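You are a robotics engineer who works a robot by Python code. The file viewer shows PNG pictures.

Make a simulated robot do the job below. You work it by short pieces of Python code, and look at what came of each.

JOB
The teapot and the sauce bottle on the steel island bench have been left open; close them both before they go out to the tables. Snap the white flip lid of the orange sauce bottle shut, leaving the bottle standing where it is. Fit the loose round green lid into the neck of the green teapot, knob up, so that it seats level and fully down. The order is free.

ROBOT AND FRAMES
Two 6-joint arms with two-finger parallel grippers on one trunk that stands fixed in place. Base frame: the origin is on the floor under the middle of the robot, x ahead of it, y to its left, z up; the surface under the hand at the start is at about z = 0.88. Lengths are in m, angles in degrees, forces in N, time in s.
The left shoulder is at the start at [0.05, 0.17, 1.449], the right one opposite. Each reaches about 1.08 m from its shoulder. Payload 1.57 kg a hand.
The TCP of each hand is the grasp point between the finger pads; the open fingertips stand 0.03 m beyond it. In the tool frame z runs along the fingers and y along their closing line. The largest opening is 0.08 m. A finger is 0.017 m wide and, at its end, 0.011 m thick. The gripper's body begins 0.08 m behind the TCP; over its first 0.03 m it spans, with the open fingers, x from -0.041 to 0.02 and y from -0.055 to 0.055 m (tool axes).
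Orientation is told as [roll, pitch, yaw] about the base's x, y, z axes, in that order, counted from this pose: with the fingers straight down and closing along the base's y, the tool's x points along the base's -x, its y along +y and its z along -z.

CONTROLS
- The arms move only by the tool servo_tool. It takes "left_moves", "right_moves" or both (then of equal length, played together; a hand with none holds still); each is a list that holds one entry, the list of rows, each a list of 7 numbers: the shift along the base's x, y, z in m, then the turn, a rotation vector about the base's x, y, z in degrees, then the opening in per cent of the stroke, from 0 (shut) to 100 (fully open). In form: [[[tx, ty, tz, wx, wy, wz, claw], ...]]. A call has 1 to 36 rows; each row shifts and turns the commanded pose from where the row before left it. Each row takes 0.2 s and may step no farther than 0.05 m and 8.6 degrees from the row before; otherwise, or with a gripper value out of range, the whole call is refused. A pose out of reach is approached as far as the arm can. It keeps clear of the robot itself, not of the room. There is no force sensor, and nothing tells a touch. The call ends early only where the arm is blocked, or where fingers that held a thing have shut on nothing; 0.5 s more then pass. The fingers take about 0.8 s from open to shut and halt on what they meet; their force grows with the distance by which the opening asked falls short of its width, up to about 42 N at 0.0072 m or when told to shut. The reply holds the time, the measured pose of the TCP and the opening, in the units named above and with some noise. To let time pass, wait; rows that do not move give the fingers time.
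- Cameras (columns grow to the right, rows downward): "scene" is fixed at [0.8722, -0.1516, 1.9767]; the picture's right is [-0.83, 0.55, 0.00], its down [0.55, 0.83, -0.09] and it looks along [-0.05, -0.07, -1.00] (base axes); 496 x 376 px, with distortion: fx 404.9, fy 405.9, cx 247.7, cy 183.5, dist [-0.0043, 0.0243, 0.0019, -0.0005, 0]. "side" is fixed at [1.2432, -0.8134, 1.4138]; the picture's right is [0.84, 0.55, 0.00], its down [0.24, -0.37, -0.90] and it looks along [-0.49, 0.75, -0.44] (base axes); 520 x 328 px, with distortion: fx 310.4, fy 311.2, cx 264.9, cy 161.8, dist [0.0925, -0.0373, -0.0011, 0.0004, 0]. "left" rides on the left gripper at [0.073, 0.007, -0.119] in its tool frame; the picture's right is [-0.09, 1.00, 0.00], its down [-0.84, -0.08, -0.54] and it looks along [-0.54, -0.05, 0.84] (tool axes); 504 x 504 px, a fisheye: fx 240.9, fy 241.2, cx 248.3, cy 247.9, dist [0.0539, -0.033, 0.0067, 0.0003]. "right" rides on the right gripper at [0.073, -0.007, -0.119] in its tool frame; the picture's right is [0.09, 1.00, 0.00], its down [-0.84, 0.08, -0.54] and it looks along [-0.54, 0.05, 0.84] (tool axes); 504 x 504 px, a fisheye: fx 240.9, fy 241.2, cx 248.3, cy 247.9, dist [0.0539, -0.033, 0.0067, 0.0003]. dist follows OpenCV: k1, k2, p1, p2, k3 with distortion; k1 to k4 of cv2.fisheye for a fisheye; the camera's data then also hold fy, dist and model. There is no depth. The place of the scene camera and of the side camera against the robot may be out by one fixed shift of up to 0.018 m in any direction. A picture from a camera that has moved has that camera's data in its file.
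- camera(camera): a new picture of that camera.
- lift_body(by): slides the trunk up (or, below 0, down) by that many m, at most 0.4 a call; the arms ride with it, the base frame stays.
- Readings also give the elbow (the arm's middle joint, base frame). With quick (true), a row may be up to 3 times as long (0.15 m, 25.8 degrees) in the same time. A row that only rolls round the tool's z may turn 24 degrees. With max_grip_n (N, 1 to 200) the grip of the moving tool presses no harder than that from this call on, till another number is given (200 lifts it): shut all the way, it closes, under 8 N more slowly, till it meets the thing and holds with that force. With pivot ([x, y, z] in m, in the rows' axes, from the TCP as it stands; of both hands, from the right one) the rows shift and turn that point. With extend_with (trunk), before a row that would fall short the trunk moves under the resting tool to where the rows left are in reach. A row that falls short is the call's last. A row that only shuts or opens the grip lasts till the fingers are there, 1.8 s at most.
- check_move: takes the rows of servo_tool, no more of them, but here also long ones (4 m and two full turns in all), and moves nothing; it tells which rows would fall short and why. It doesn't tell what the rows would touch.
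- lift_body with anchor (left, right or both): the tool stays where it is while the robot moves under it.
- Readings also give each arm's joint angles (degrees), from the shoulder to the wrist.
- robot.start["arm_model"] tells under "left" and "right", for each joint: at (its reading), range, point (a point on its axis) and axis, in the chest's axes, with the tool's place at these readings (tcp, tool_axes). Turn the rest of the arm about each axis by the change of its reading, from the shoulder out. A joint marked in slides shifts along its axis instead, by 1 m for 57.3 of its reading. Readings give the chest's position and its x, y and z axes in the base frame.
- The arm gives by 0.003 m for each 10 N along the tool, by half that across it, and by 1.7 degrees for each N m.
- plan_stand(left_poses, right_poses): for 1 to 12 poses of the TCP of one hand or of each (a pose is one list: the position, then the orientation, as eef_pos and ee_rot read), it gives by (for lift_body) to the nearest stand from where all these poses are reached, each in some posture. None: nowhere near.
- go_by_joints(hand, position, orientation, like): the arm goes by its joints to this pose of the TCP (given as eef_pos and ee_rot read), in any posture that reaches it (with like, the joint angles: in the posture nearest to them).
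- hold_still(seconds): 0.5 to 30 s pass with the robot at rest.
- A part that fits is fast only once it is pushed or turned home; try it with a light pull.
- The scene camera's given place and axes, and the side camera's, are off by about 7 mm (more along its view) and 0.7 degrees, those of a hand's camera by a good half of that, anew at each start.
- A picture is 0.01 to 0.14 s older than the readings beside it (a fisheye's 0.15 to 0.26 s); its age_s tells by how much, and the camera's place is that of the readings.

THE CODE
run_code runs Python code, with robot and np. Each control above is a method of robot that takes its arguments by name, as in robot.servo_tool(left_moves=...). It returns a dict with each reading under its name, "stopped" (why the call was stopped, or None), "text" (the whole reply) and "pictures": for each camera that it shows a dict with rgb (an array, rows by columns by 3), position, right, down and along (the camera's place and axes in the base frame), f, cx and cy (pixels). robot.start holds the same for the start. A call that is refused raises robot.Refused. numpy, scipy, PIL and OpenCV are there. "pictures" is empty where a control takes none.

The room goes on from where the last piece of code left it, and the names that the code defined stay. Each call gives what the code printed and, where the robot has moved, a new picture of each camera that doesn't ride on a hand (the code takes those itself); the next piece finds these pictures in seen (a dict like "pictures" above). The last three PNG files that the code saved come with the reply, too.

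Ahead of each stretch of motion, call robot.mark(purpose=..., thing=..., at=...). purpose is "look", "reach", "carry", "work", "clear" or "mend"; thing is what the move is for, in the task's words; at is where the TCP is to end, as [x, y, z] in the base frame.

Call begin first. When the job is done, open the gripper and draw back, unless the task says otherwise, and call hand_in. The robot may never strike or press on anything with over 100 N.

Request:
begin()

```text
The code runs in /workdir/runs/start0.
time_s: 0.0
left_eef_pos: [0.7135, 0.2247, 1.2278]
left_ee_rot: [0.0, 0.0, 0.0]
left_finger_gap: 0.08
left_joint angles: [4.6, 0.0, 7.5, 7.5, 0.0, -89.9, -4.7]
left_elbow: [0.6105, 0.2146, 1.4464]
right_eef_pos: [0.5419, -0.3081, 1.2264]
right_ee_rot: [0.1, 0.2, 0.1]
right_finger_gap: 0.0802
right_joint angles: [15.7, 0.0, 3.3, 3.0, 0.0, -90.0, -15.7]
right_elbow: [0.4431, -0.2828, 1.4469]
trunk travel left (down, up): [-0.954, 0.016]
chest position: [0.0016, -0.0008, 1.4477]
chest axes: [[1.0, 0.0004, -0.0013], [-0.0004, 1.0, 0.0001], [0.0013, -0.0001, 1.0]]
at 0 s; pictures: scene, side
```

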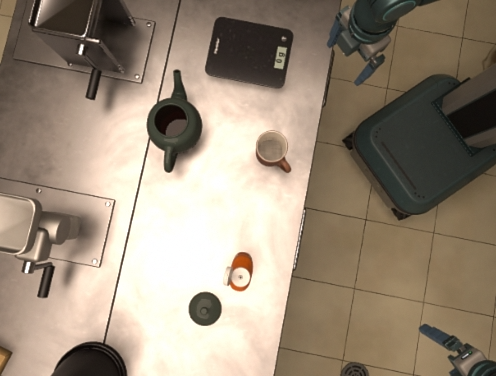

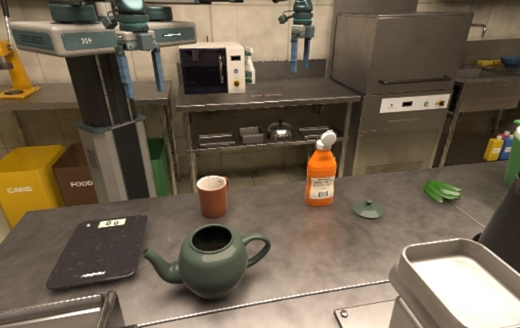

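```python
import cv2, json
from PIL import Image
print(robot.start.keys())
print(robot.start["arm_model"])
P = robot.start["pictures"]
for k,v in P.items():
    print(k, {a:b for a,b in v.items() if a!='rgb'})
def crop(rgb, box, s, name):
    x0,y0,x1,y1=box
    im=cv2.resize(np.ascontiguousarray(rgb[y0:y1,x0:x1]),None,fx=s,fy=s,interpolation=cv2.INTER_CUBIC)
    Image.fromarray(im).save(name)
crop(P['scene']['rgb'],(130,50,310,340),4,'a.png')
crop(P['side']['rgb'],(130,110,400,310),4,'b.png')
L=robot.camera(camera='left'); R=robot.camera(camera='right')
print(L.keys())
Image.fromarray(np.hstack([L['pictures']['left']['rgb'],R['pictures']['right']['rgb']])).save('c.png')
for k,v in list(L['pictures'].items())+list(R['pictures'].items()):
    print(k, {a:b for a,b in v.items() if a!='rgb'})
```

```text
dict_keys(['stopped', 'text', 'time_s', 'left_eef_pos', 'left_ee_rot', 'left_finger_gap', 'left_joint angles', 'left_elbow', 'right_eef_pos', 'right_ee_rot', 'right_finger_gap', 'right_joint angles', 'right_elbow', 'trunk travel left (down, up)', 'chest position', 'chest axes', 'pictures', 'arm_model'])
{'left': {'at': [4.64, 0.0, 7.53, 7.53, 0.03, -89.95, -4.65], 'range': [[-107.0, 107.0], [0.0, 0.0], [0.0, 14.0], [0.0, 14.0], [-164.0, 164.0], [-115.0, 115.0], [-172.0, 172.0]], 'point': [[0.0483, 0.1702, -0.1092], [0.0481, 0.1702, 0.0008], [0.4581, 0.2035, 0.0013], [0.609, 0.2157, 0.0015], [0.609, 0.2157, 0.0015], [0.7086, 0.2238, 0.0016], [0.7088, 0.2238, -0.0634]], 'axis': [[-0.0013, 0.0001, 1.0], [0.0, 0.0, 0.0], [0.9967, 0.0809, 0.0013], [0.9967, 0.0809, 0.0013], [-0.9967, -0.0809, -0.0013], [0.0809, -0.9967, 0.0007], [-0.0023, 0.0006, 1.0]], 'slides': [False, False, True, True, False, False, False], 'tcp': [0.7091, 0.2237, -0.2184], 'tool_axes': [[-1.0, 0.0002, -0.0023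], [0.0002, 1.0, -0.0006], [0.0023, -0.0006, -1.0]]}, 'right': {'at': [15.7, 0.01, 3.28, 3.0, 0.0, -89.99, -15.72], 'range': [[-107.0, 107.0], [0.0, 0.0], [0.0, 14.0], [0.0, 14.0], [-164.0, 164.0], [-115.0, 115.0], [-172.0, 172.0]], 'point': [[0.0483, -0.1698, -0.1092], [0.0481, -0.1698, 0.0008], [0.3727, -0.2611, 0.0012], [0.4424, -0.2806, 0.0013], [0.4424, -0.2806, 0.0013], [0.5387, -0.3077, 0.0015], [0.5388, -0.3077, -0.0635]], 'axis': [[0.0013, -0.0001, -1.0], [0.0, 0.0, 0.0], [0.9627, -0.2706, 0.0013], [0.9627, -0.2706, 0.0013], [0.9627, -0.2706, 0.0013], [-0.2706, -0.9627, -0.0002], [0.0016, -0.0002, -1.0]], 'slides': [False, False, True, True, False, False, False], 'tcp': [0.539, -0.3077, -0.2185], 'tool_axes': [[-1.0, -0.0003, -0.0016], [-0.0003, 1.0, -0.0002], [0.0016, -0.0002, -1.0]]}}
scene {'position': array([ 0.8722, -0.1516,  1.9767]), 'right': array([-0.8335,  0.5524,  0.    ]), 'down': array([ 0.5502,  0.8302, -0.0891]), 'along': array([-0.0492, -0.0743, -0.996 ]), 'f': 404.9, 'cx': 247.7, 'cy': 183.5, 'fy': 405.9, 'dist': array([-0.0043,  0.0243,  0.0019, -0.0005,  0.    ]), 'model': 'radial', 'age_s': 0.125}
right {'position': array([ 0.4695, -0.3136,  1.3449]), 'right': array([-9.280e-02,  9.957e-01, -4.000e-04]), 'down': array([0.837 , 0.0783, 0.5414]), 'along': array([ 0.5392,  0.0499, -0.8407]), 'f': 240.9, 'cx': 248.3, 'cy': 247.9, 'fy': 241.2, 'dist': array([ 0.0539, -0.033 ,  0.0067,  0.0003]), 'model': 'fisheye', 'age_s': 0.19}
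left {'position': array([0.6395, 0.2298, 1.3452]), 'right': array([ 0.0929,  0.9957, -0.    ]), 'down': array([ 0.837 , -0.0781,  0.5415]), 'along': array([ 0.5392, -0.0504, -0.8406]), 'f': 240.9, 'cx': 248.3, 'cy': 247.9, 'fy': 241.2, 'dist': array([ 0.0539, -0.033 ,  0.0067,  0.0003]), 'model': 'fisheye', 'age_s': 0.211}
side {'position': array([ 1.2432, -0.8134,  1.4138]), 'right': array([0.8381, 0.5455, 0.    ]), 'down': array([ 0.2412, -0.3706, -0.8969]), 'along': array([-0.4893,  0.7517, -0.4422]), 'f': 310.4, 'cx': 264.9, 'cy': 161.8, 'fy': 311.2, 'dist': array([ 0.0925, -0.0373, -0.0011,  0.0004,  0.    ]), 'model': 'radial', 'age_s': 0.104}
dict_keys(['stopped', 'text', 'taken', 'pictures'])
left {'position': array([0.6395, 0.2298, 1.3452]), 'right': array([ 0.0929,  0.9957, -0.    ]), 'down': array([ 0.837 , -0.0781,  0.5415]), 'along': array([ 0.5392, -0.0504, -0.8406]), 'f': 240.9, 'cx': 248.3, 'cy': 247.9, 'fy': 241.2, 'dist': array([ 0.0539, -0.033 ,  0.0067,  0.0003]), 'model': 'fisheye', 'age_s': 0.211}
right {'position': array([ 0.4695, -0.3136,  1.3449]), 'right': array([-9.280e-02,  9.957e-01, -4.000e-04]), 'down': array([0.837 , 0.0783, 0.5414]), 'along': array([ 0.5392,  0.0499, -0.8407]), 'f': 240.9, 'cx': 248.3, 'cy': 247.9, 'fy': 241.2, 'dist': array([ 0.0539, -0.033 ,  0.0067,  0.0003]), 'model': 'fisheye', 'age_s': 0.19}
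at 0 s; pictures: a.png, b.png, c.png
```

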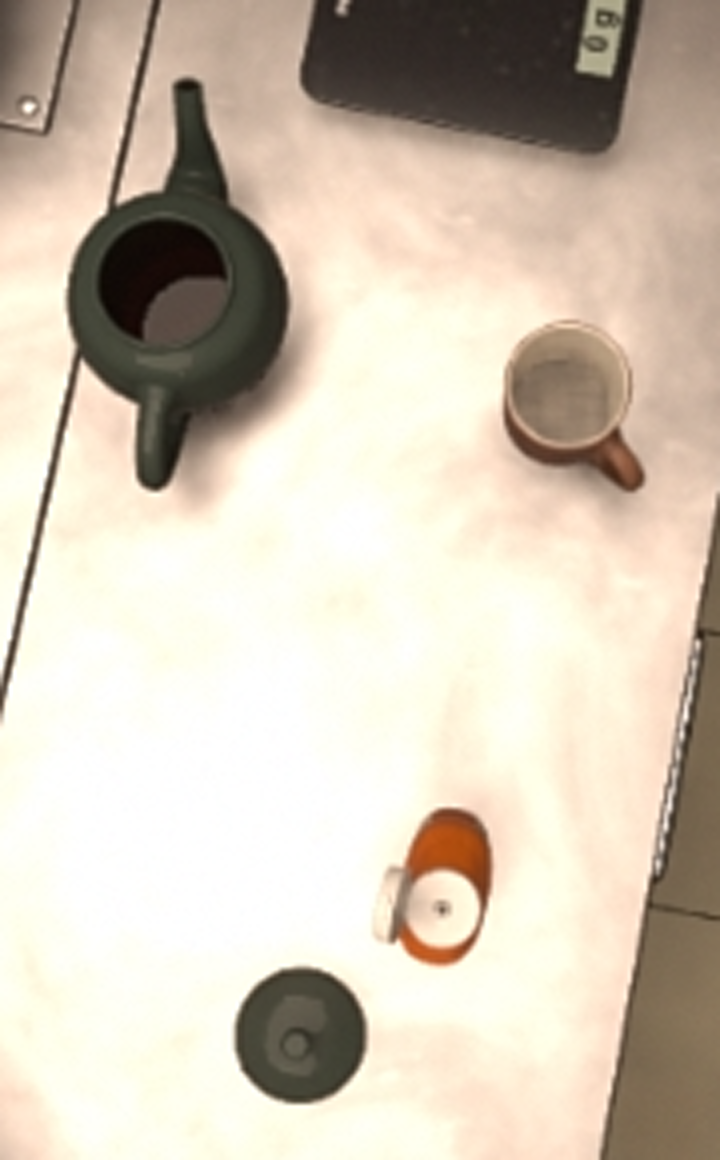

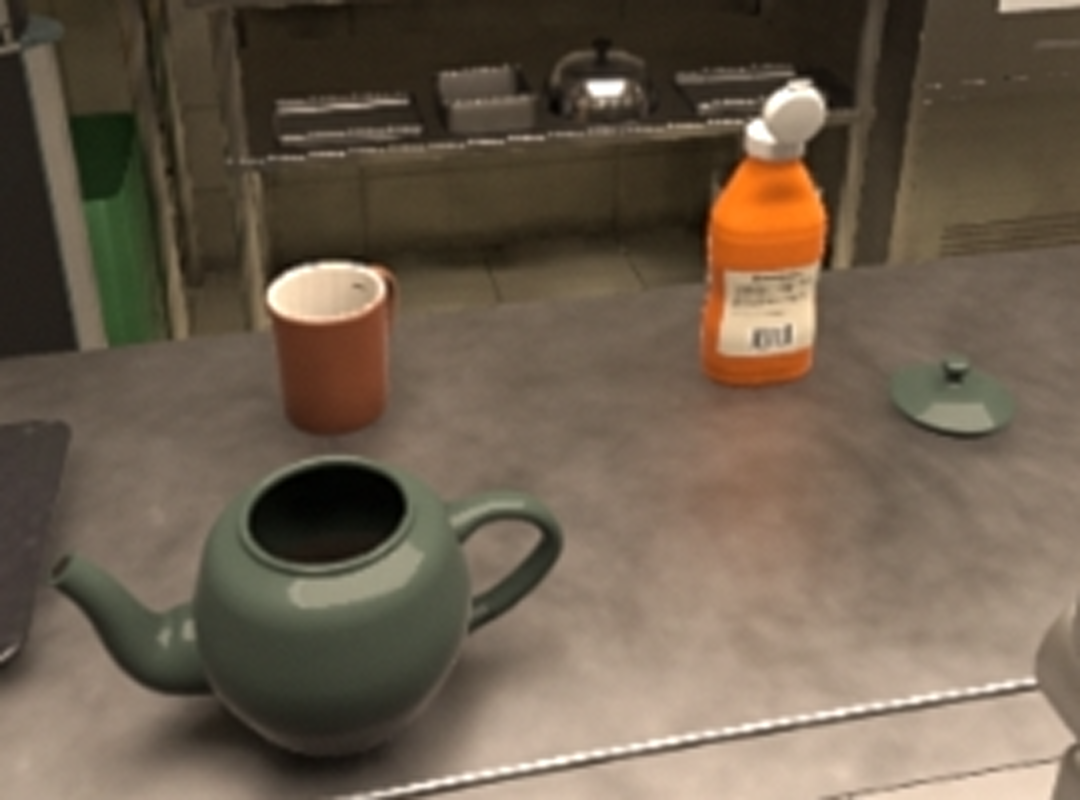

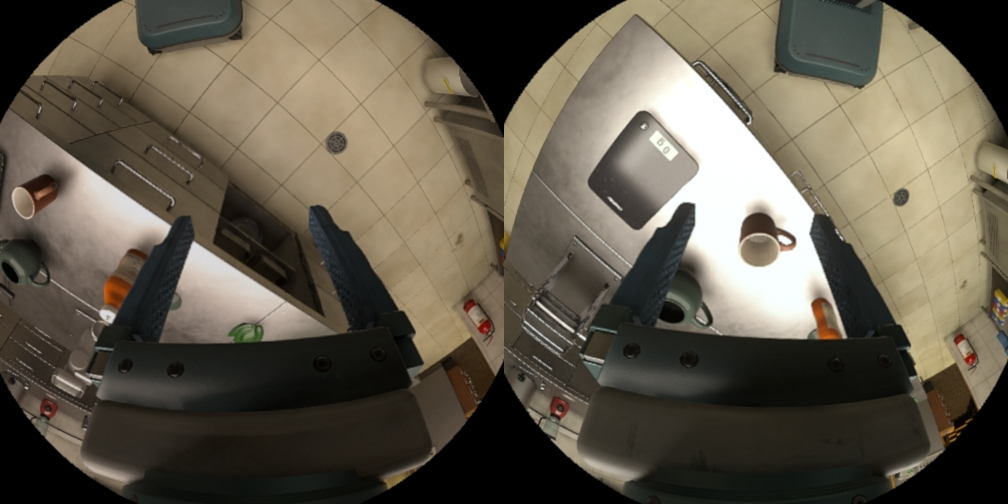

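```python
from scipy.spatial.transform import Rotation as Rot
from scipy.optimize import least_squares
np.set_printoptions(precision=4,suppress=True,linewidth=150)
def Kof(c): return np.array([[c['f'],0,c['cx']],[0,c['fy'],c['cy']],[0,0,1.]])
def Rof(c):
    M=np.array([c['right'],c['down'],c['along']]); u,s,vt=np.linalg.svd(M); return u@vt
def ray(c,uv):
    p=np.array(uv,float).reshape(-1,1,2)
    if c['model']=='fisheye': n=cv2.fisheye.undistortPoints(p,Kof(c),np.array(c['dist'],float))
    else: n=cv2.undistortPoints(p,Kof(c),np.array(c['dist'],float))
    n=n.reshape(-1,2); d=np.c_[n,np.ones(len(n))]@Rof(c)
    d/=np.linalg.norm(d,axis=1)[:,None]
    return d[0] if np.ndim(uv)==1 else d
def proj(c,X):
    X=np.array(X,float); Y=(X.reshape(-1,3)-c['position'])@Rof(c).T
    if c['model']=='fisheye':
        r=np.hypot(Y[:,0],Y[:,1]); th=np.arctan2(r,Y[:,2]); k=c['dist']
        td=th*(1+k[0]*th**2+k[1]*th**4+k[2]*th**6+k[3]*th**8)
        uv=np.c_[c['cx']+c['f']*td*Y[:,0]/np.maximum(r,1e-9),c['cy']+c['fy']*td*Y[:,1]/np.maximum(r,1e-9)]
    else:
        uv=cv2.projectPoints(Y.reshape(-1,1,3),np.zeros(3),np.zeros(3),Kof(c),np.array(c['dist'],float))[0].reshape(-1,2)
    return uv[0] if X.ndim==1 else uv
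def tri(obs):
    A=np.zeros((3,3));b=np.zeros(3)
    for c,uv in obs:
        d=ray(c,uv);M=np.eye(3)-np.outer(d,d);A+=M;b+=M@c['position']
    X=np.linalg.solve(A,b)
    return X,[np.round(proj(c,X)-np.array(uv),1) for c,uv in obs]
def onz(c,uv,z):
    d=ray(c,uv); return c['position']+d*(z-c['position'][2])/d[2]
S0=P['scene'];D0=P['side'];L0=L['pictures']['left'];R0=R['pictures']['right']
sa=lambda x,y:(130+(x+.5)/4-.5,50+(y+.5)/4-.5)
sb=lambda x,y:(130+(x+.5)/4-.5,110+(y+.5)/4-.5)
print('pot neck',tri([(S0,sa(164,281)),(D0,sb(327,513))]))
print('knob',tri([(S0,sa(296,1046)),(D0,sb(956,364))]))
print('lid ctr',tri([(S0,sa(301,1035)),(D0,sb(953,398))]))
print('cap',tri([(S0,sa(442,908)),(D0,sb(775,130))]))
print('flip',tri([(S0,sa(385,905)),(D0,sb(796,114))]))
print('mug',tri([(S0,sa(569,384)),(D0,sb(326,290))]))
print('spout',tri([(S0,sa(188,86)),(D0,sb(65,568))]))
for rows in ([[0,0,-0.05,0,0,0,100]],[[0,0,-0.15,0,0,0,100]],[[0.3,-0.2,-0.25,0,0,0,100]]):
    r=robot.check_move(left_moves=[rows]); print(r['text'])
```

```text
pot neck (array([ 0.892 , -0.4604,  1.0059]), [array([ 0.5, -1.5]), array([2. , 0.2])])
knob (array([ 1.0865, -0.024 ,  0.9238]), [array([ 1.4, -2. ]), array([ 2.3, -0.1])])
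lid ctr (array([ 1.0872, -0.024 ,  0.8951]), [array([ 1.1, -1.6]), array([ 1.8, -0.1])])
cap (array([ 0.9496, -0.0605,  1.0841]), [array([ 1. , -1.7]), array([ 1.5, -0.1])])
flip (array([ 0.9714, -0.081 ,  1.1075]), [array([ 1.1, -1.8]), array([ 1.7, -0.1])])
mug (array([ 0.7191, -0.2725,  0.9871]), [array([ 0.4, -1.1]), array([1.1, 0.1])])
spout (array([ 0.8152, -0.5546,  1.0066]), [array([ 0.2, -1. ]), array([1.4, 0.1])])
left hand would fall short: row 1 (row 1: the arm can't take that pose from this posture; short by 0.05 m and 0.0 degrees; the last pose is in reach with the trunk moved by -0.05 m; with extend_with the robot looks for a place from which the rows are in reach)
left hand would fall short: row 1 (row 1: the arm can't take that pose from this posture; short by 0.15 m and 0.0 degrees; the last pose is in reach with the trunk moved by -0.15 m; with extend_with the robot looks for a place from which the rows are in reach)
left hand would fall short: row 1 (row 1: the arm can't take that pose from this posture; short by 0.438 m and 0.0 degrees; no clear posture reaches the last pose from here; with extend_with the robot looks for a place from which the rows are in reach)
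at 0 s; pictures: scene, side
```

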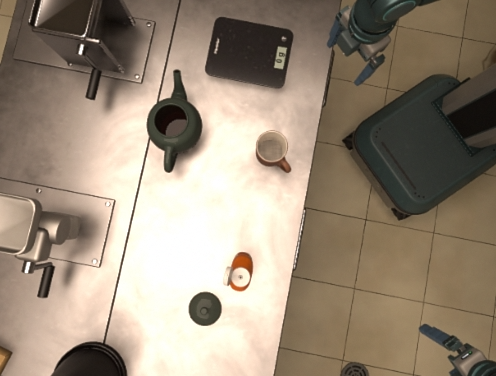

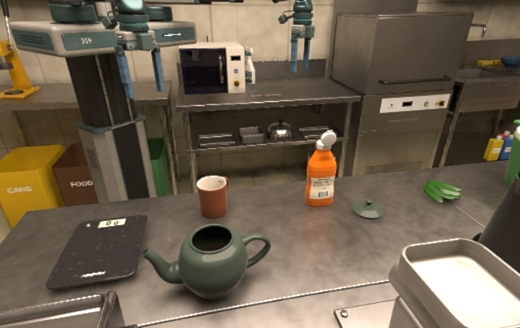

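```python
def shot(name,n=4):
    cs=[robot.camera(camera=name)['pictures'][name] for i in range(n)]
    c=dict(cs[-1]); c['rgb']=np.clip(np.mean([x['rgb'].astype(float) for x in cs],0)+.5,0,255).astype(np.uint8)
    for k in ('position','right','down','along'): c[k]=np.mean([x[k] for x in cs],0)
    return c
def zoom(c,box,s,pts=None,gamma=1.0,grid=10):
    x0,y0,x1,y1=box
    rgb=c['rgb'] if isinstance(c,dict) else c
    im=cv2.resize(np.ascontiguousarray(rgb[y0:y1,x0:x1]),None,fx=s,fy=s,interpolation=cv2.INTER_CUBIC)
    if gamma!=1: im=(255*(im/255.)**gamma).astype(np.uint8)
    if grid:
        for x in range((x0//grid+1)*grid,x1,grid):
            X=int((x-x0+.5)*s); cv2.line(im,(X,0),(X,6),(0,255,255),1); cv2.putText(im,str(x),(X-12,18),0,.38,(0,160,255),1)
        for y in range((y0//grid+1)*grid,y1,grid):
            Y=int((y-y0+.5)*s); cv2.line(im,(0,Y),(6,Y),(0,255,255),1); cv2.putText(im,str(y),(8,Y+4),0,.38,(0,160,255),1)
    if pts is not None:
        for u,v in np.array(pts).reshape(-1,2):
            cv2.circle(im,(int(round((u-x0+.5)*s-.5)),int(round((v-y0+.5)*s-.5))),1,(255,0,255),-1)
    return im
def save(name,*ims):
    h=max(i.shape[0] for i in ims)
    Image.fromarray(np.hstack([np.pad(i,((0,h-i.shape[0]),(0,4),(0,0))) for i in ims])).save(name)
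S0=shot('scene',8);D0=shot('side',8);L0=shot('left',6);R0=shot('right',6)
RB=np.diag([-1.,1,-1])
def Rtool(rpy): return Rot.from_euler('xyz',rpy,degrees=True).as_matrix()@RB
def rpy_of(Rm): return Rot.from_matrix(Rm@RB).as_euler('xyz',degrees=True)
def tips(st,h):
    p=np.array(st[h+'_eef_pos']);Rm=Rtool(st[h+'_ee_rot']);g=st[h+'_finger_gap']/2
    return np.array([p+Rm@np.array([x,s*(g+t),.03]) for s in(-1,1) for t in (0,.011) for x in (-.0085,.0085)])
st0=robot.start
T=np.vstack([tips(st0,'left'),tips(st0,'right')])
save('a.png',zoom(S0,(315,0,425,100),6,proj(S0,T),.7),zoom(S0,(406,300,496,376),6,proj(S0,T),.7))
save('b.png',zoom(D0,(90,0,190,110),6,proj(D0,T),.7),zoom(D0,(260,0,340,90),7,proj(D0,T),.7))
save('c.png',zoom(S0,(180,240,265,335),8),zoom(D0,(295,120,390,225),8))
for uv in [(335,30),(318,130),(305,205),(278,370)]: print(onz(S0,uv,.88))
```

```text
[ 0.3731 -0.459   0.88  ]
[ 0.575  -0.2495  0.88  ]
[ 0.7209 -0.0992  0.88  ]
[1.0209 0.2159 0.88  ]
at 0 s; pictures: a.png, b.png, c.png
```

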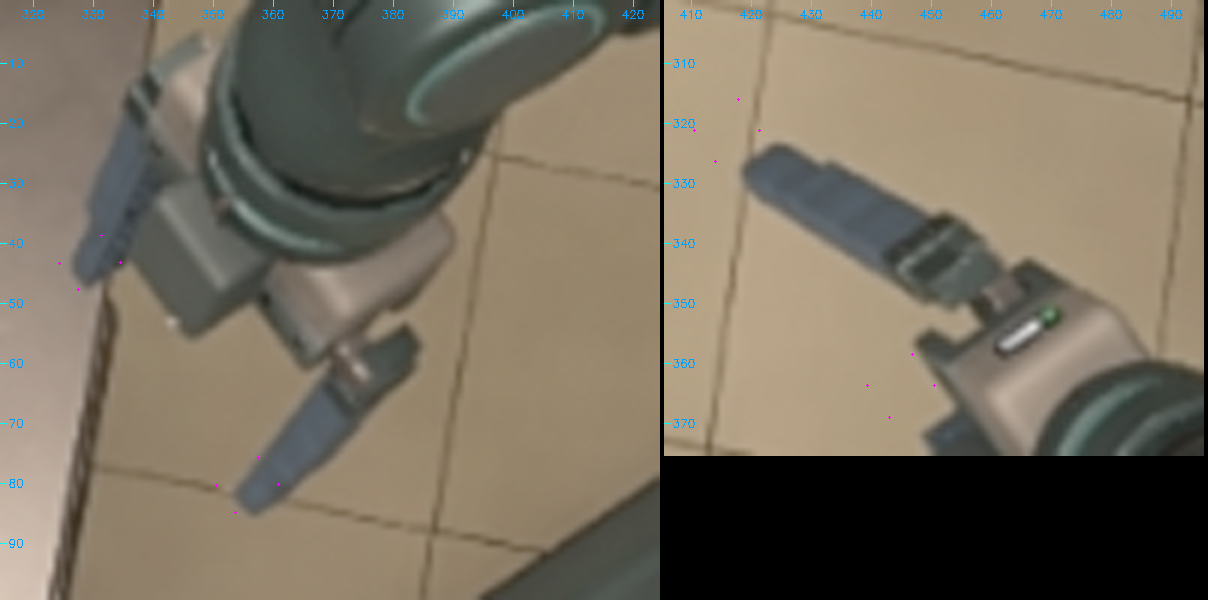

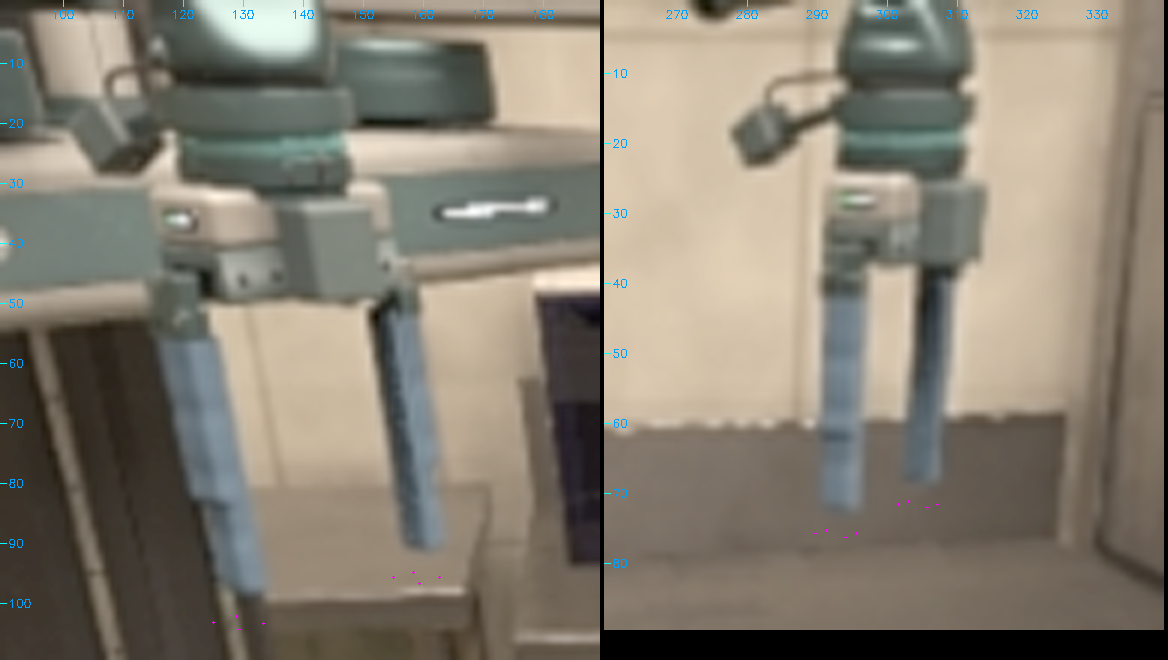

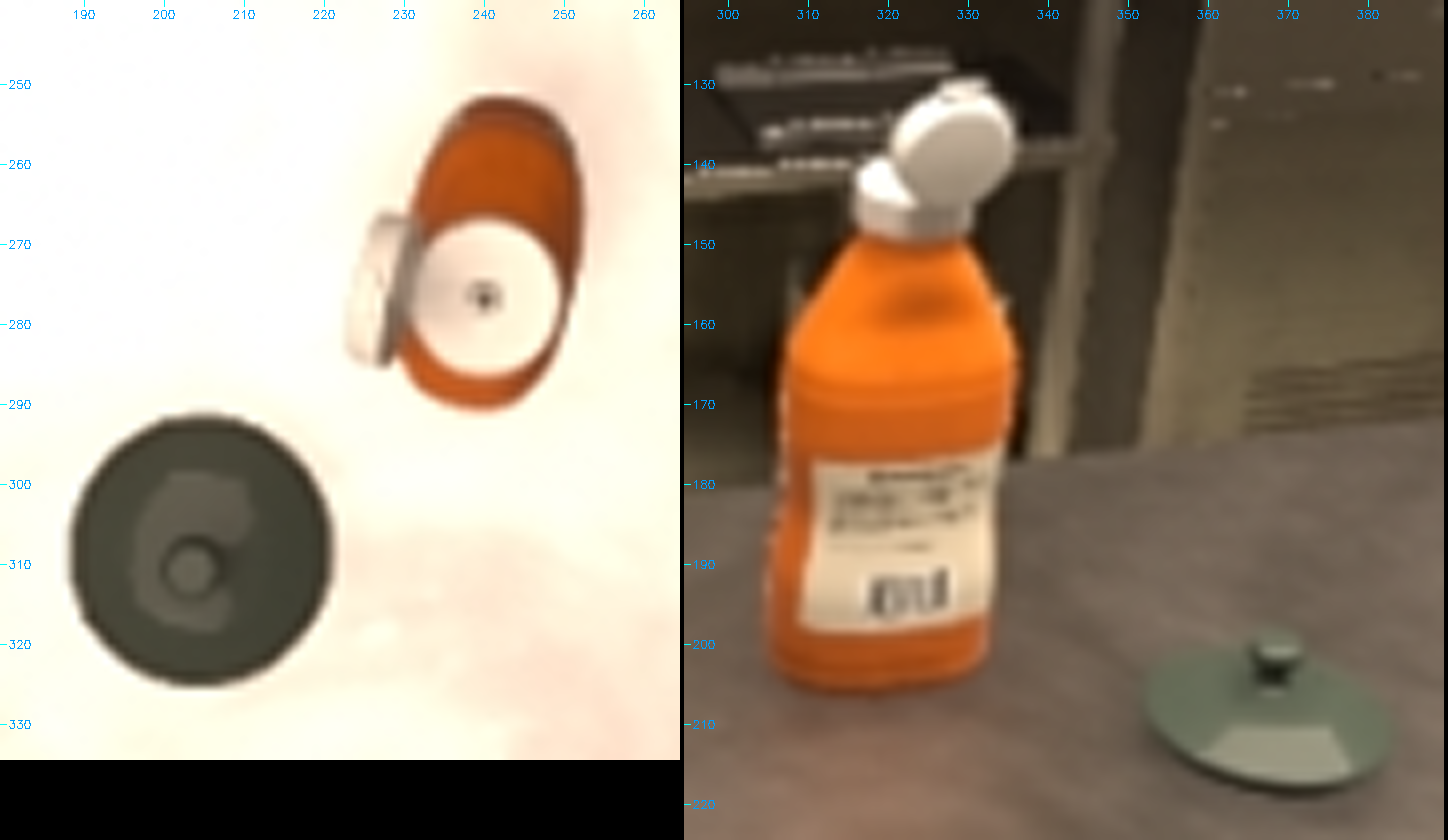

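```python
save('a.png',zoom(L0,(0,150,260,370),5,proj(L0,tips(st0,'left')),.7))
save('b.png',zoom(R0,(70,100,350,350),5,proj(R0,tips(st0,'right')),.7))
save('c.png',zoom(S0,(135,10,305,180),5,None,.8),zoom(D0,(40,165,280,305),4,None,.8))
```

```text
at 0 s; pictures: a.png, b.png, c.png
```

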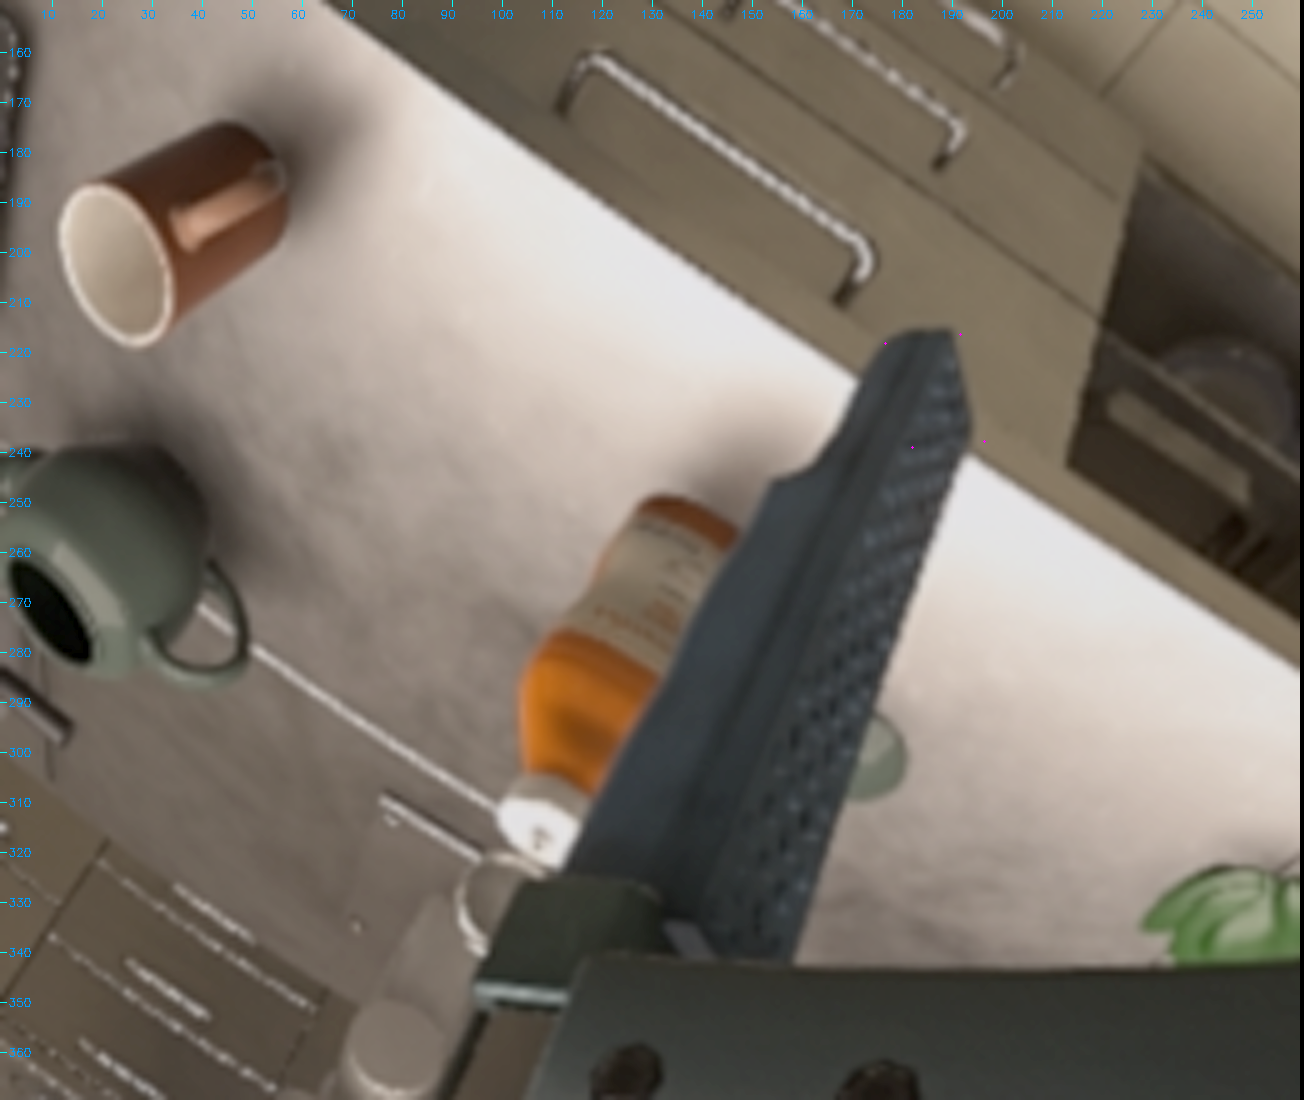

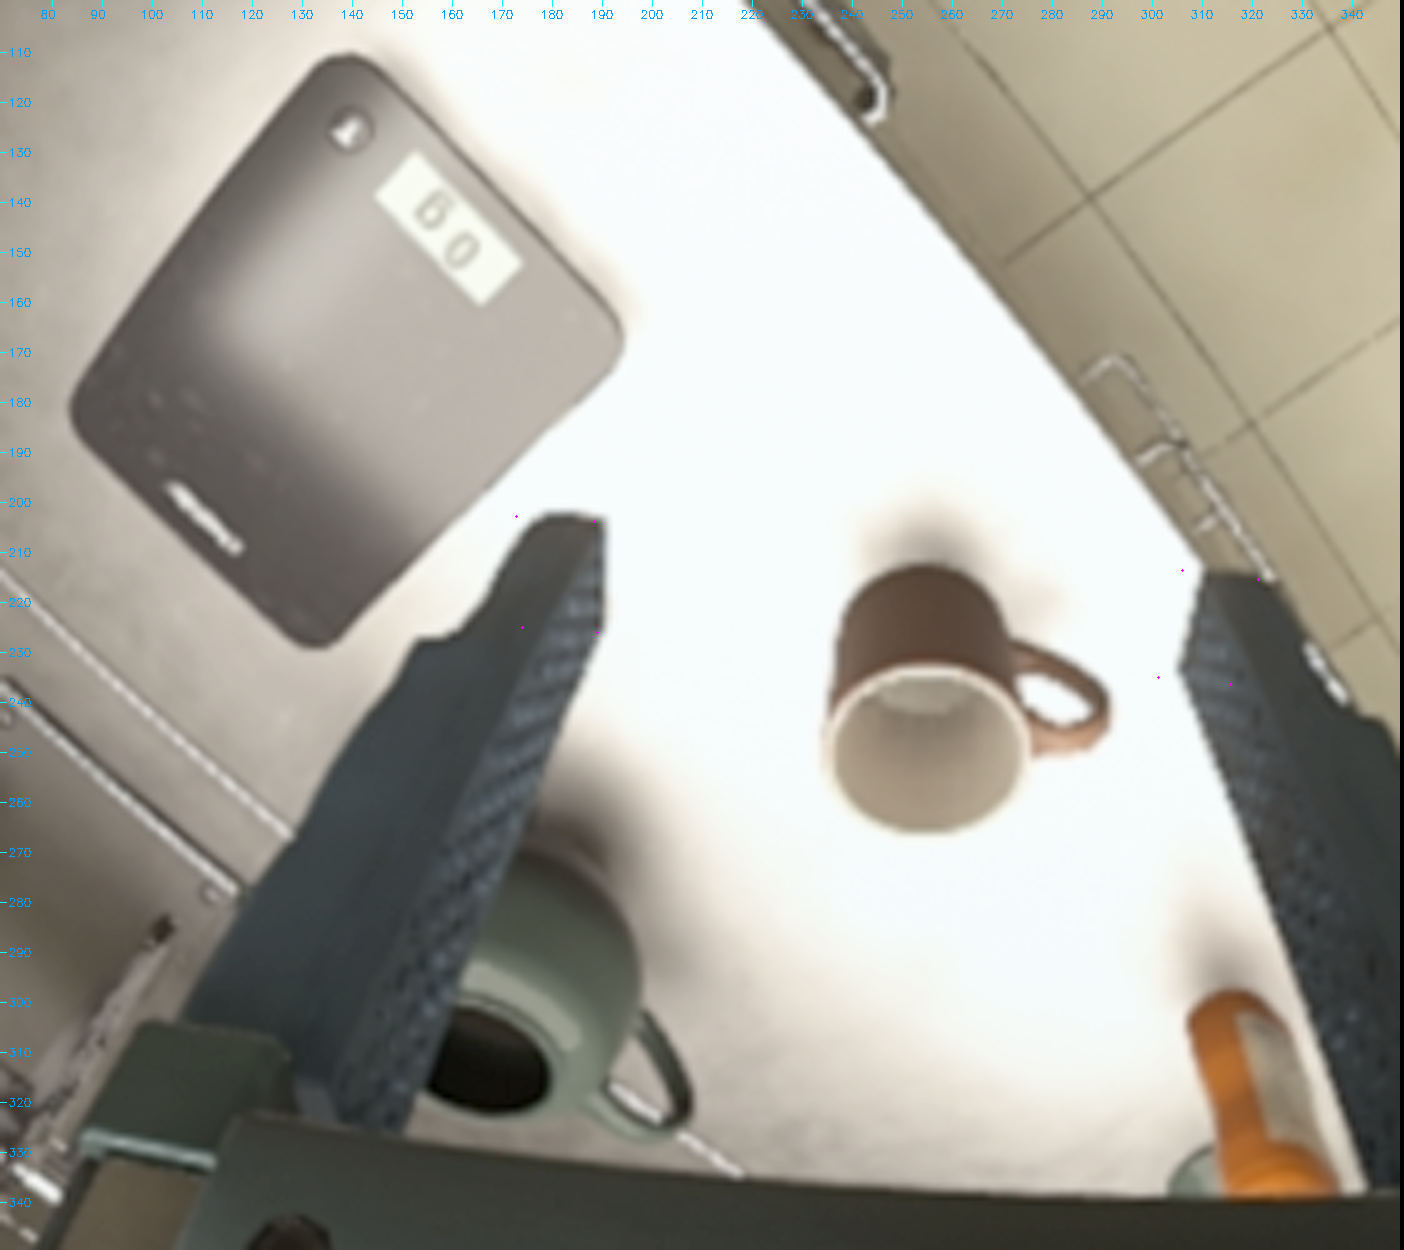

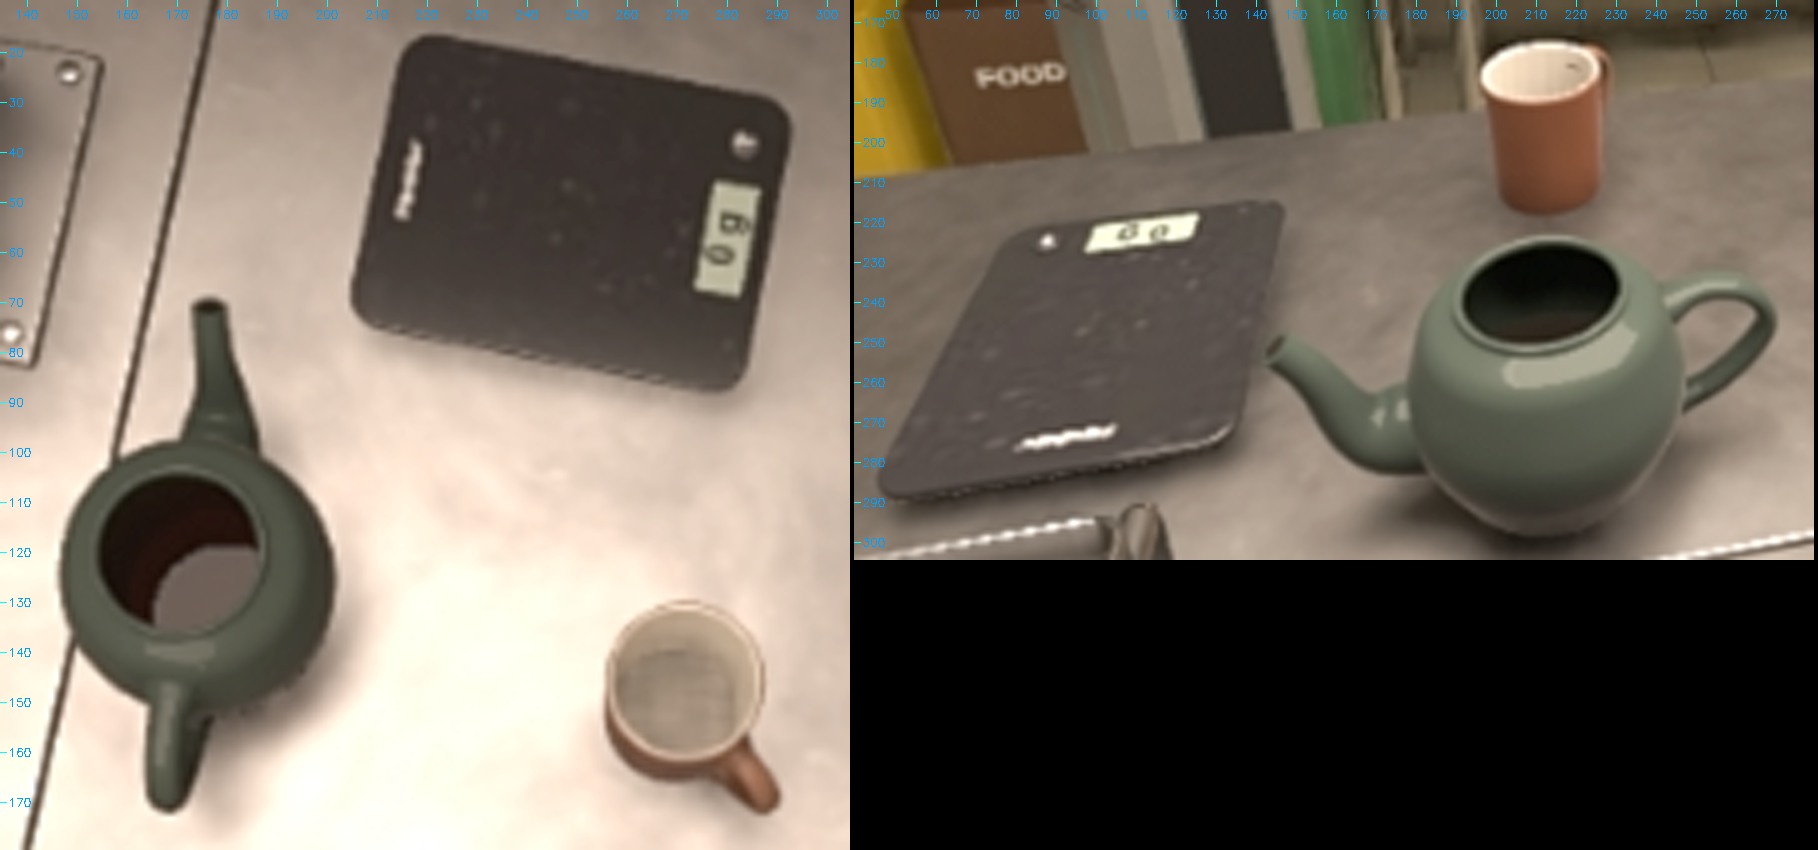

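```python
def zp(box,s,x,y,xoff=0): return (box[0]+(x-xoff+.5)/s-.5, box[1]+(y+.5)/s-.5)
for c,n in((S0,'scene'),(D0,'side'),(L0,'left'),(R0,'right')): c['name']=n
_shot=shot
def shot(name,n=4):
    c=_shot(name,n); c['name']=name; return c
CAL={n:np.zeros(6) for n in('scene','side','left','right')}
def cal(c,p=None):
    p=CAL[c['name']] if p is None else p
    M=Rof(c); d=dict(c); d['position']=c['position']+p[:3]@M
    M2=Rot.from_rotvec(p[3:]).as_matrix()@M
    d['right'],d['down'],d['along']=M2; return d
s_=lambda x,y:zp((135,10),5,x,y); d_=lambda x,y:zp((40,165),4,x,y,854)
l_=lambda x,y:zp((0,150),5,x,y); r_=lambda x,y:zp((70,100),5,x,y)
s2=lambda x,y:zp((180,240),8,x,y); d2=lambda x,y:zp((295,120),8,x,y,684)
OBS={
 'mug':[(S0,s_(686,680),.5),(D0,d_(1540,71),.5),(L0,l_(116,265),.7),(R0,r_(927,749),.8)],
 'btn':[(S0,s_(745,143),.5),(D0,d_(1047,242),.6),(R0,r_(350,131),.6)],
 'd1':[(S0,s_(714,178),.5),(D0,d_(1085,252),.6),(R0,r_(374,194),.6)],
 'd2':[(S0,s_(761,186),.5),(D0,d_(1094,226),.6),(R0,r_(414,149),.6)],
 'd3':[(S0,s_(741,297),.5),(D0,d_(1199,213),.6),(R0,r_(524,264),.6)],
 'd4':[(S0,s_(694,289),.5),(D0,d_(1194,239),.6),(R0,r_(483,306),.6)],
 'logo':[(S0,s_(409,180),.7),(D0,d_(1066,438),.8),(R0,r_(205,518),.8)],
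 'neck':[(S0,s_(179,555),.5),(D0,d_(1541,292),.7),(L0,l_(50,611),.8)],
 'spout':[(S0,s_(210,307),.5),(D0,d_(1276,348),.5)],
 'noz':[(S0,s2(484,298),.4),(L0,l_(541,843),.6)],
 'cap':[(S0,s2(484,297),.5),(D0,d2(914,186),1.),(L0,l_(541,831),.8)],
 'knob':[(S0,s2(191,571),.4),(D0,d2(1275,645),.6)],
}
def toolpt(st,h,p): return np.array(st[h+'_eef_pos'])+Rtool(st[h+'_ee_rot'])@np.array(p)
sA=lambda x,y:zp((315,0),6,x,y); sB=lambda x,y:zp((406,300),6,x,y,664)
dA=lambda x,y:zp((90,0),6,x,y); dB=lambda x,y:zp((260,0),7,x,y,604)
KN=[(S0,sA(88,274),toolpt(st0,'right',[0,-.044,.029]),1.2),(S0,sA(254,499),toolpt(st0,'right',[0,.044,.029]),1.2),
    (S0,sB(768,168),toolpt(st0,'left',[0,-.044,.029]),1.2),
    (D0,dA(241,591),toolpt(st0,'right',[0,-.044,.029]),.8),(D0,dA(421,546),toolpt(st0,'right',[0,.044,.029]),.8),
    (D0,dB(843,509),toolpt(st0,'left',[0,-.044,.029]),.8),(D0,dB(921,479),toolpt(st0,'left',[0,.044,.029]),.8),
    (R0,r_(604,517),toolpt(st0,'right',[.008,-.04,.03]),2.5),(R0,r_(604,627),toolpt(st0,'right',[-.008,-.04,.03]),2.5),
    (R0,r_(1204,570),toolpt(st0,'right',[.008,.04,.03]),2.5),(R0,r_(1180,670),toolpt(st0,'right',[-.008,.04,.03]),2.5),
    (L0,l_(951,329),toolpt(st0,'left',[.008,-.04,.03]),2.5),(L0,l_(973,432),toolpt(st0,'left',[-.008,-.04,.03]),2.5)]
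PT={}
def bundle(verbose=True):
    names=list(CAL); keys=list(OBS)
    x0=np.r_[np.concatenate([CAL[n] for n in names]),np.zeros(3),np.concatenate([tri([(cal(c),uv) for c,uv,s in OBS[k]])[0] for k in keys])]
    def f(x,show=False):
        C={n:x[6*i:6*i+6] for i,n in enumerate(names)}; sh=x[24:27]; r=[sh/.009]; cache={}
        def cc(c):
            if id(c) not in cache: cache[id(c)]=cal(c,C[c['name']])
            return cache[id(c)]
        for n,c in(('scene',S0),('side',D0)):
            r.append((C[n][:3]-Rof(c)@sh)/np.array([.004,.004,.007])); r.append(C[n][3:]/np.radians(.45))
        for n in('left','right'):
            r.append(C[n][:3]/.0025); r.append(C[n][3:]/np.radians(.27))
        for i,k in enumerate(keys):
            X=x[27+3*i:30+3*i]; e=[(proj(cc(c),X)-uv) for c,uv,s in OBS[k]]
            r+= [a/o[2] for a,o in zip(e,OBS[k])]
            if show: print(k,X,np.round(np.ravel(e),1))
        for c,uv,X,s in KN:
            e=proj(cc(c),X)-uv; r.append(e/s)
            if show: print(c['name'],np.round(e,1),end='; ')
        return np.concatenate(r)
    s=least_squares(f,x0,x_scale=.005,loss='soft_l1',f_scale=2)
    for i,n in enumerate(names): CAL[n]=s.x[6*i:6*i+6]
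    for i,k in enumerate(keys): PT[k]=s.x[27+3*i:30+3*i]
    if verbose:
        f(s.x,True); print(); print('shift',s.x[24:27])
        for n in names: print(n,CAL[n][:3],np.degrees(CAL[n][3:]))
bundle()
save('a.png',zoom(L0,(280,185,360,265),8,proj(cal(L0),tips(st0,'left')),.6),zoom(L0,(145,195,225,275),8,proj(cal(L0),tips(st0,'left')),.6))
```

```text
mug [ 0.7144 -0.2789  0.9719] [-0.   0.1 -0.4  0.4 -0.4 -0.3  0.6  0.9]
btn [ 0.5078 -0.5151  0.8975] [ 0.  -0.2  0.3  0.1 -0.1 -0. ]
d1 [ 0.5329 -0.5074  0.8952] [ 0.2  0.4 -0.1  0.  -0.3  0. ]
d2 [ 0.5152 -0.4896  0.8971] [-0.1  0.2  0.1 -0.1 -0.2 -0.2]
d3 [ 0.5593 -0.4455  0.8971] [-0.3 -0.2 -0.  -0.1  0.3 -0.1]
d4 [ 0.5771 -0.4632  0.8946] [-0.   0.1 -0.4 -0.   0.2  0.1]
logo [ 0.6712 -0.6009  0.8954] [ 0.  -0.1  0.3  0.  -0.2 -0.1]
neck [ 0.8865 -0.4662  0.9919] [ 0.1 -0.3  0.2  0.   0.4  0.3]
spout [ 0.8072 -0.5614  0.9912] [-0.1  0.3 -0.2 -0.1]
noz [ 0.9478 -0.0701  1.0773] [-0.   0.1 -0.2 -0.1]
cap [ 0.9476 -0.0704  1.0723] [ 0.  -0.3 -0.2 -0.2  0.6  0.3]
knob [ 1.0847 -0.0358  0.9157] [ 0.1 -0.1  0.4 -0. ]
scene [ 1.2 -0.2]; scene [-0.2 -1.5]; scene [-0.8  1.4]; side [ 1.3 -0.4]; side [-0.2  0.2]; side [-0.3 -0.4]; side [-0.2  0.1]; right [0.6 0.3]; right [ 1.1 -0.8]; right [-2.5 -0.4]; right [-2.3 -0.3]; left [0.1 0.6]; left [0.3 0.1]; 
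shift [-0.0017 -0.0078 -0.0097]
scene [-0.0029 -0.0077  0.0176] [-0.1507 -0.2057 -0.5404]
side [-0.0055  0.0111 -0.0028] [ 0.1023 -0.2082  0.0966]
left [ 0.0012  0.0008 -0.0002] [-0.0185 -0.0528  0.0789]
right [-0.0015  0.0006 -0.0004] [ 0.0911  0.013  -0.0117]
at 0 s; pictures: a.png
```

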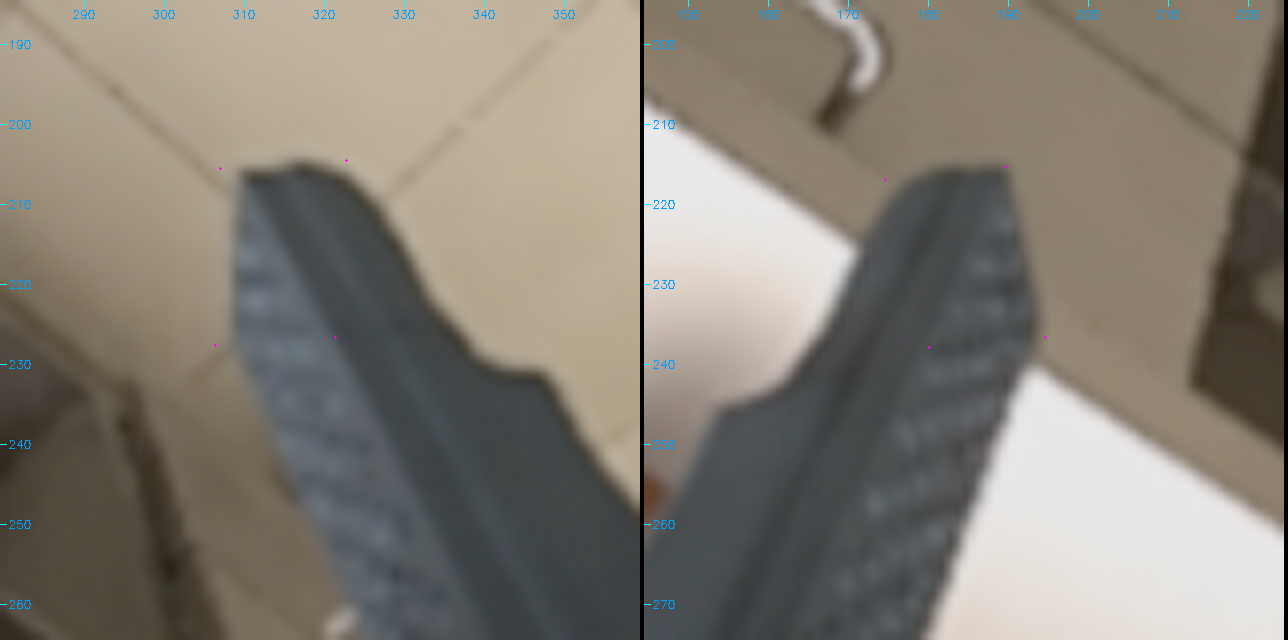

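```python
KN=KN[:7]+[(R0,r_(604,517),toolpt(st0,'right',[.0082,-.041,.0298]),1),(R0,r_(604,627),toolpt(st0,'right',[-.0082,-.041,.0298]),1),
    (R0,r_(1204,570),toolpt(st0,'right',[.0082,.041,.0298]),1),(R0,r_(1180,670),toolpt(st0,'right',[-.0082,.041,.0298]),1),
    (L0,l_(951,329),toolpt(st0,'left',[.0082,-.041,.0298]),1),(L0,l_(973,432),toolpt(st0,'left',[-.0082,-.041,.0298]),1),
    (L0,zp((280,185),8,241,171),toolpt(st0,'left',[.0082,.041,.0298]),1),(L0,zp((280,185),8,231,345),toolpt(st0,'left',[-.0082,.041,.0298]),1)]
bundle()
def circ(c,r,u=(1,0,0),v=(0,1,0),n=40):
    a=np.linspace(0,2*np.pi,n,endpoint=False); return np.array(c)+r*(np.outer(np.cos(a),u)+np.outer(np.sin(a),v))
def hv(deg): return np.array([np.cos(np.radians(deg)),np.sin(np.radians(deg)),0])
Z=np.array([0,0,1.])
def capmodel(c,az,ang,r=.0213,t=.009,ho=.0):
    f=hv(az); a=np.cross(Z,f); H=c-f*(r+ho)
    A=np.radians(ang); e=f*np.cos(A)+Z*np.sin(A); n=-f*np.sin(A)+Z*np.cos(A)
    return np.vstack([circ(c,r),circ(H+e*(r+ho),r,e,a),circ(H+e*(r+ho)+n*t,r,e,a)])
M=capmodel(PT['cap'],137,95)
save('a.png',zoom(S0,(215,245,260,295),12,proj(cal(S0),M),1.6),zoom(D0,(305,120,345,160),14,proj(cal(D0),M)),zoom(L0,(82,297,125,347),12,proj(cal(L0),M)))
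save('b.png',zoom(S0,(215,245,260,295),12,None,2.5),zoom(D0,(305,120,345,160),14,None),zoom(L0,(82,297,125,347),12,None))
for uv in [(335,30),(318,130),(305,205),(278,370)]: print(onz(cal(S0),uv,.88))
```

```text
mug [ 0.7145 -0.2793  0.9723] [-0.   0.1 -0.4  0.4 -0.3 -0.4  0.7  1. ]
btn [ 0.5079 -0.5153  0.8978] [ 0.  -0.2  0.3  0.1 -0.1 -0. ]
d1 [ 0.5329 -0.5077  0.8955] [ 0.2  0.4 -0.1  0.  -0.3  0. ]
d2 [ 0.5152 -0.4898  0.8974] [-0.1  0.2  0.1 -0.1 -0.2 -0.2]
d3 [ 0.5594 -0.4458  0.8974] [-0.3 -0.2 -0.  -0.1  0.3 -0.1]
d4 [ 0.5771 -0.4635  0.8949] [-0.   0.1 -0.4 -0.   0.2  0.1]
logo [ 0.6712 -0.6011  0.8957] [ 0.  -0.1  0.3  0.1 -0.2 -0.1]
neck [ 0.8866 -0.4665  0.9923] [ 0.1 -0.3  0.2  0.   0.3  0.3]
spout [ 0.8072 -0.5616  0.9916] [-0.1  0.3 -0.2 -0.1]
noz [ 0.9478 -0.0705  1.0777] [-0.   0.1 -0.2 -0.1]
cap [ 0.9477 -0.0708  1.0726] [ 0.  -0.3 -0.2 -0.3  0.7  0.3]
knob [ 1.0848 -0.0362  0.9159] [ 0.1 -0.1  0.4 -0. ]
scene [ 1.3 -0.1]; scene [-0.2 -1.4]; scene [-0.7  1.5]; side [ 1.4 -0.4]; side [-0.1  0.2]; side [-0.3 -0.4]; side [-0.2  0. ]; right [-0.2  0.1]; right [ 0.4 -0.4]; right [-0.3 -0.3]; right [-0.4  0.3]; left [-0.2  0.4]; left [0.1 0.3]; left [-0.2 -0.1]; left [ 0.3 -0.4]; 
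shift [-0.0019 -0.0079 -0.0094]
scene [-0.0027 -0.0078  0.0175] [-0.1602 -0.1845 -0.5542]
side [-0.0058  0.0108 -0.003 ] [ 0.121  -0.2151  0.0882]
left [ 0.0004  0.0011 -0.0006] [-0.0354 -0.082   0.1145]
right [-0.0021  0.0004 -0.0005] [ 0.123   0.0001 -0.0243]
[ 0.3701 -0.4603  0.88  ]
[ 0.5717 -0.2556  0.88  ]
[ 0.717  -0.1088  0.88  ]
[1.0154 0.1982 0.88  ]
at 0 s; pictures: a.png, b.png
```

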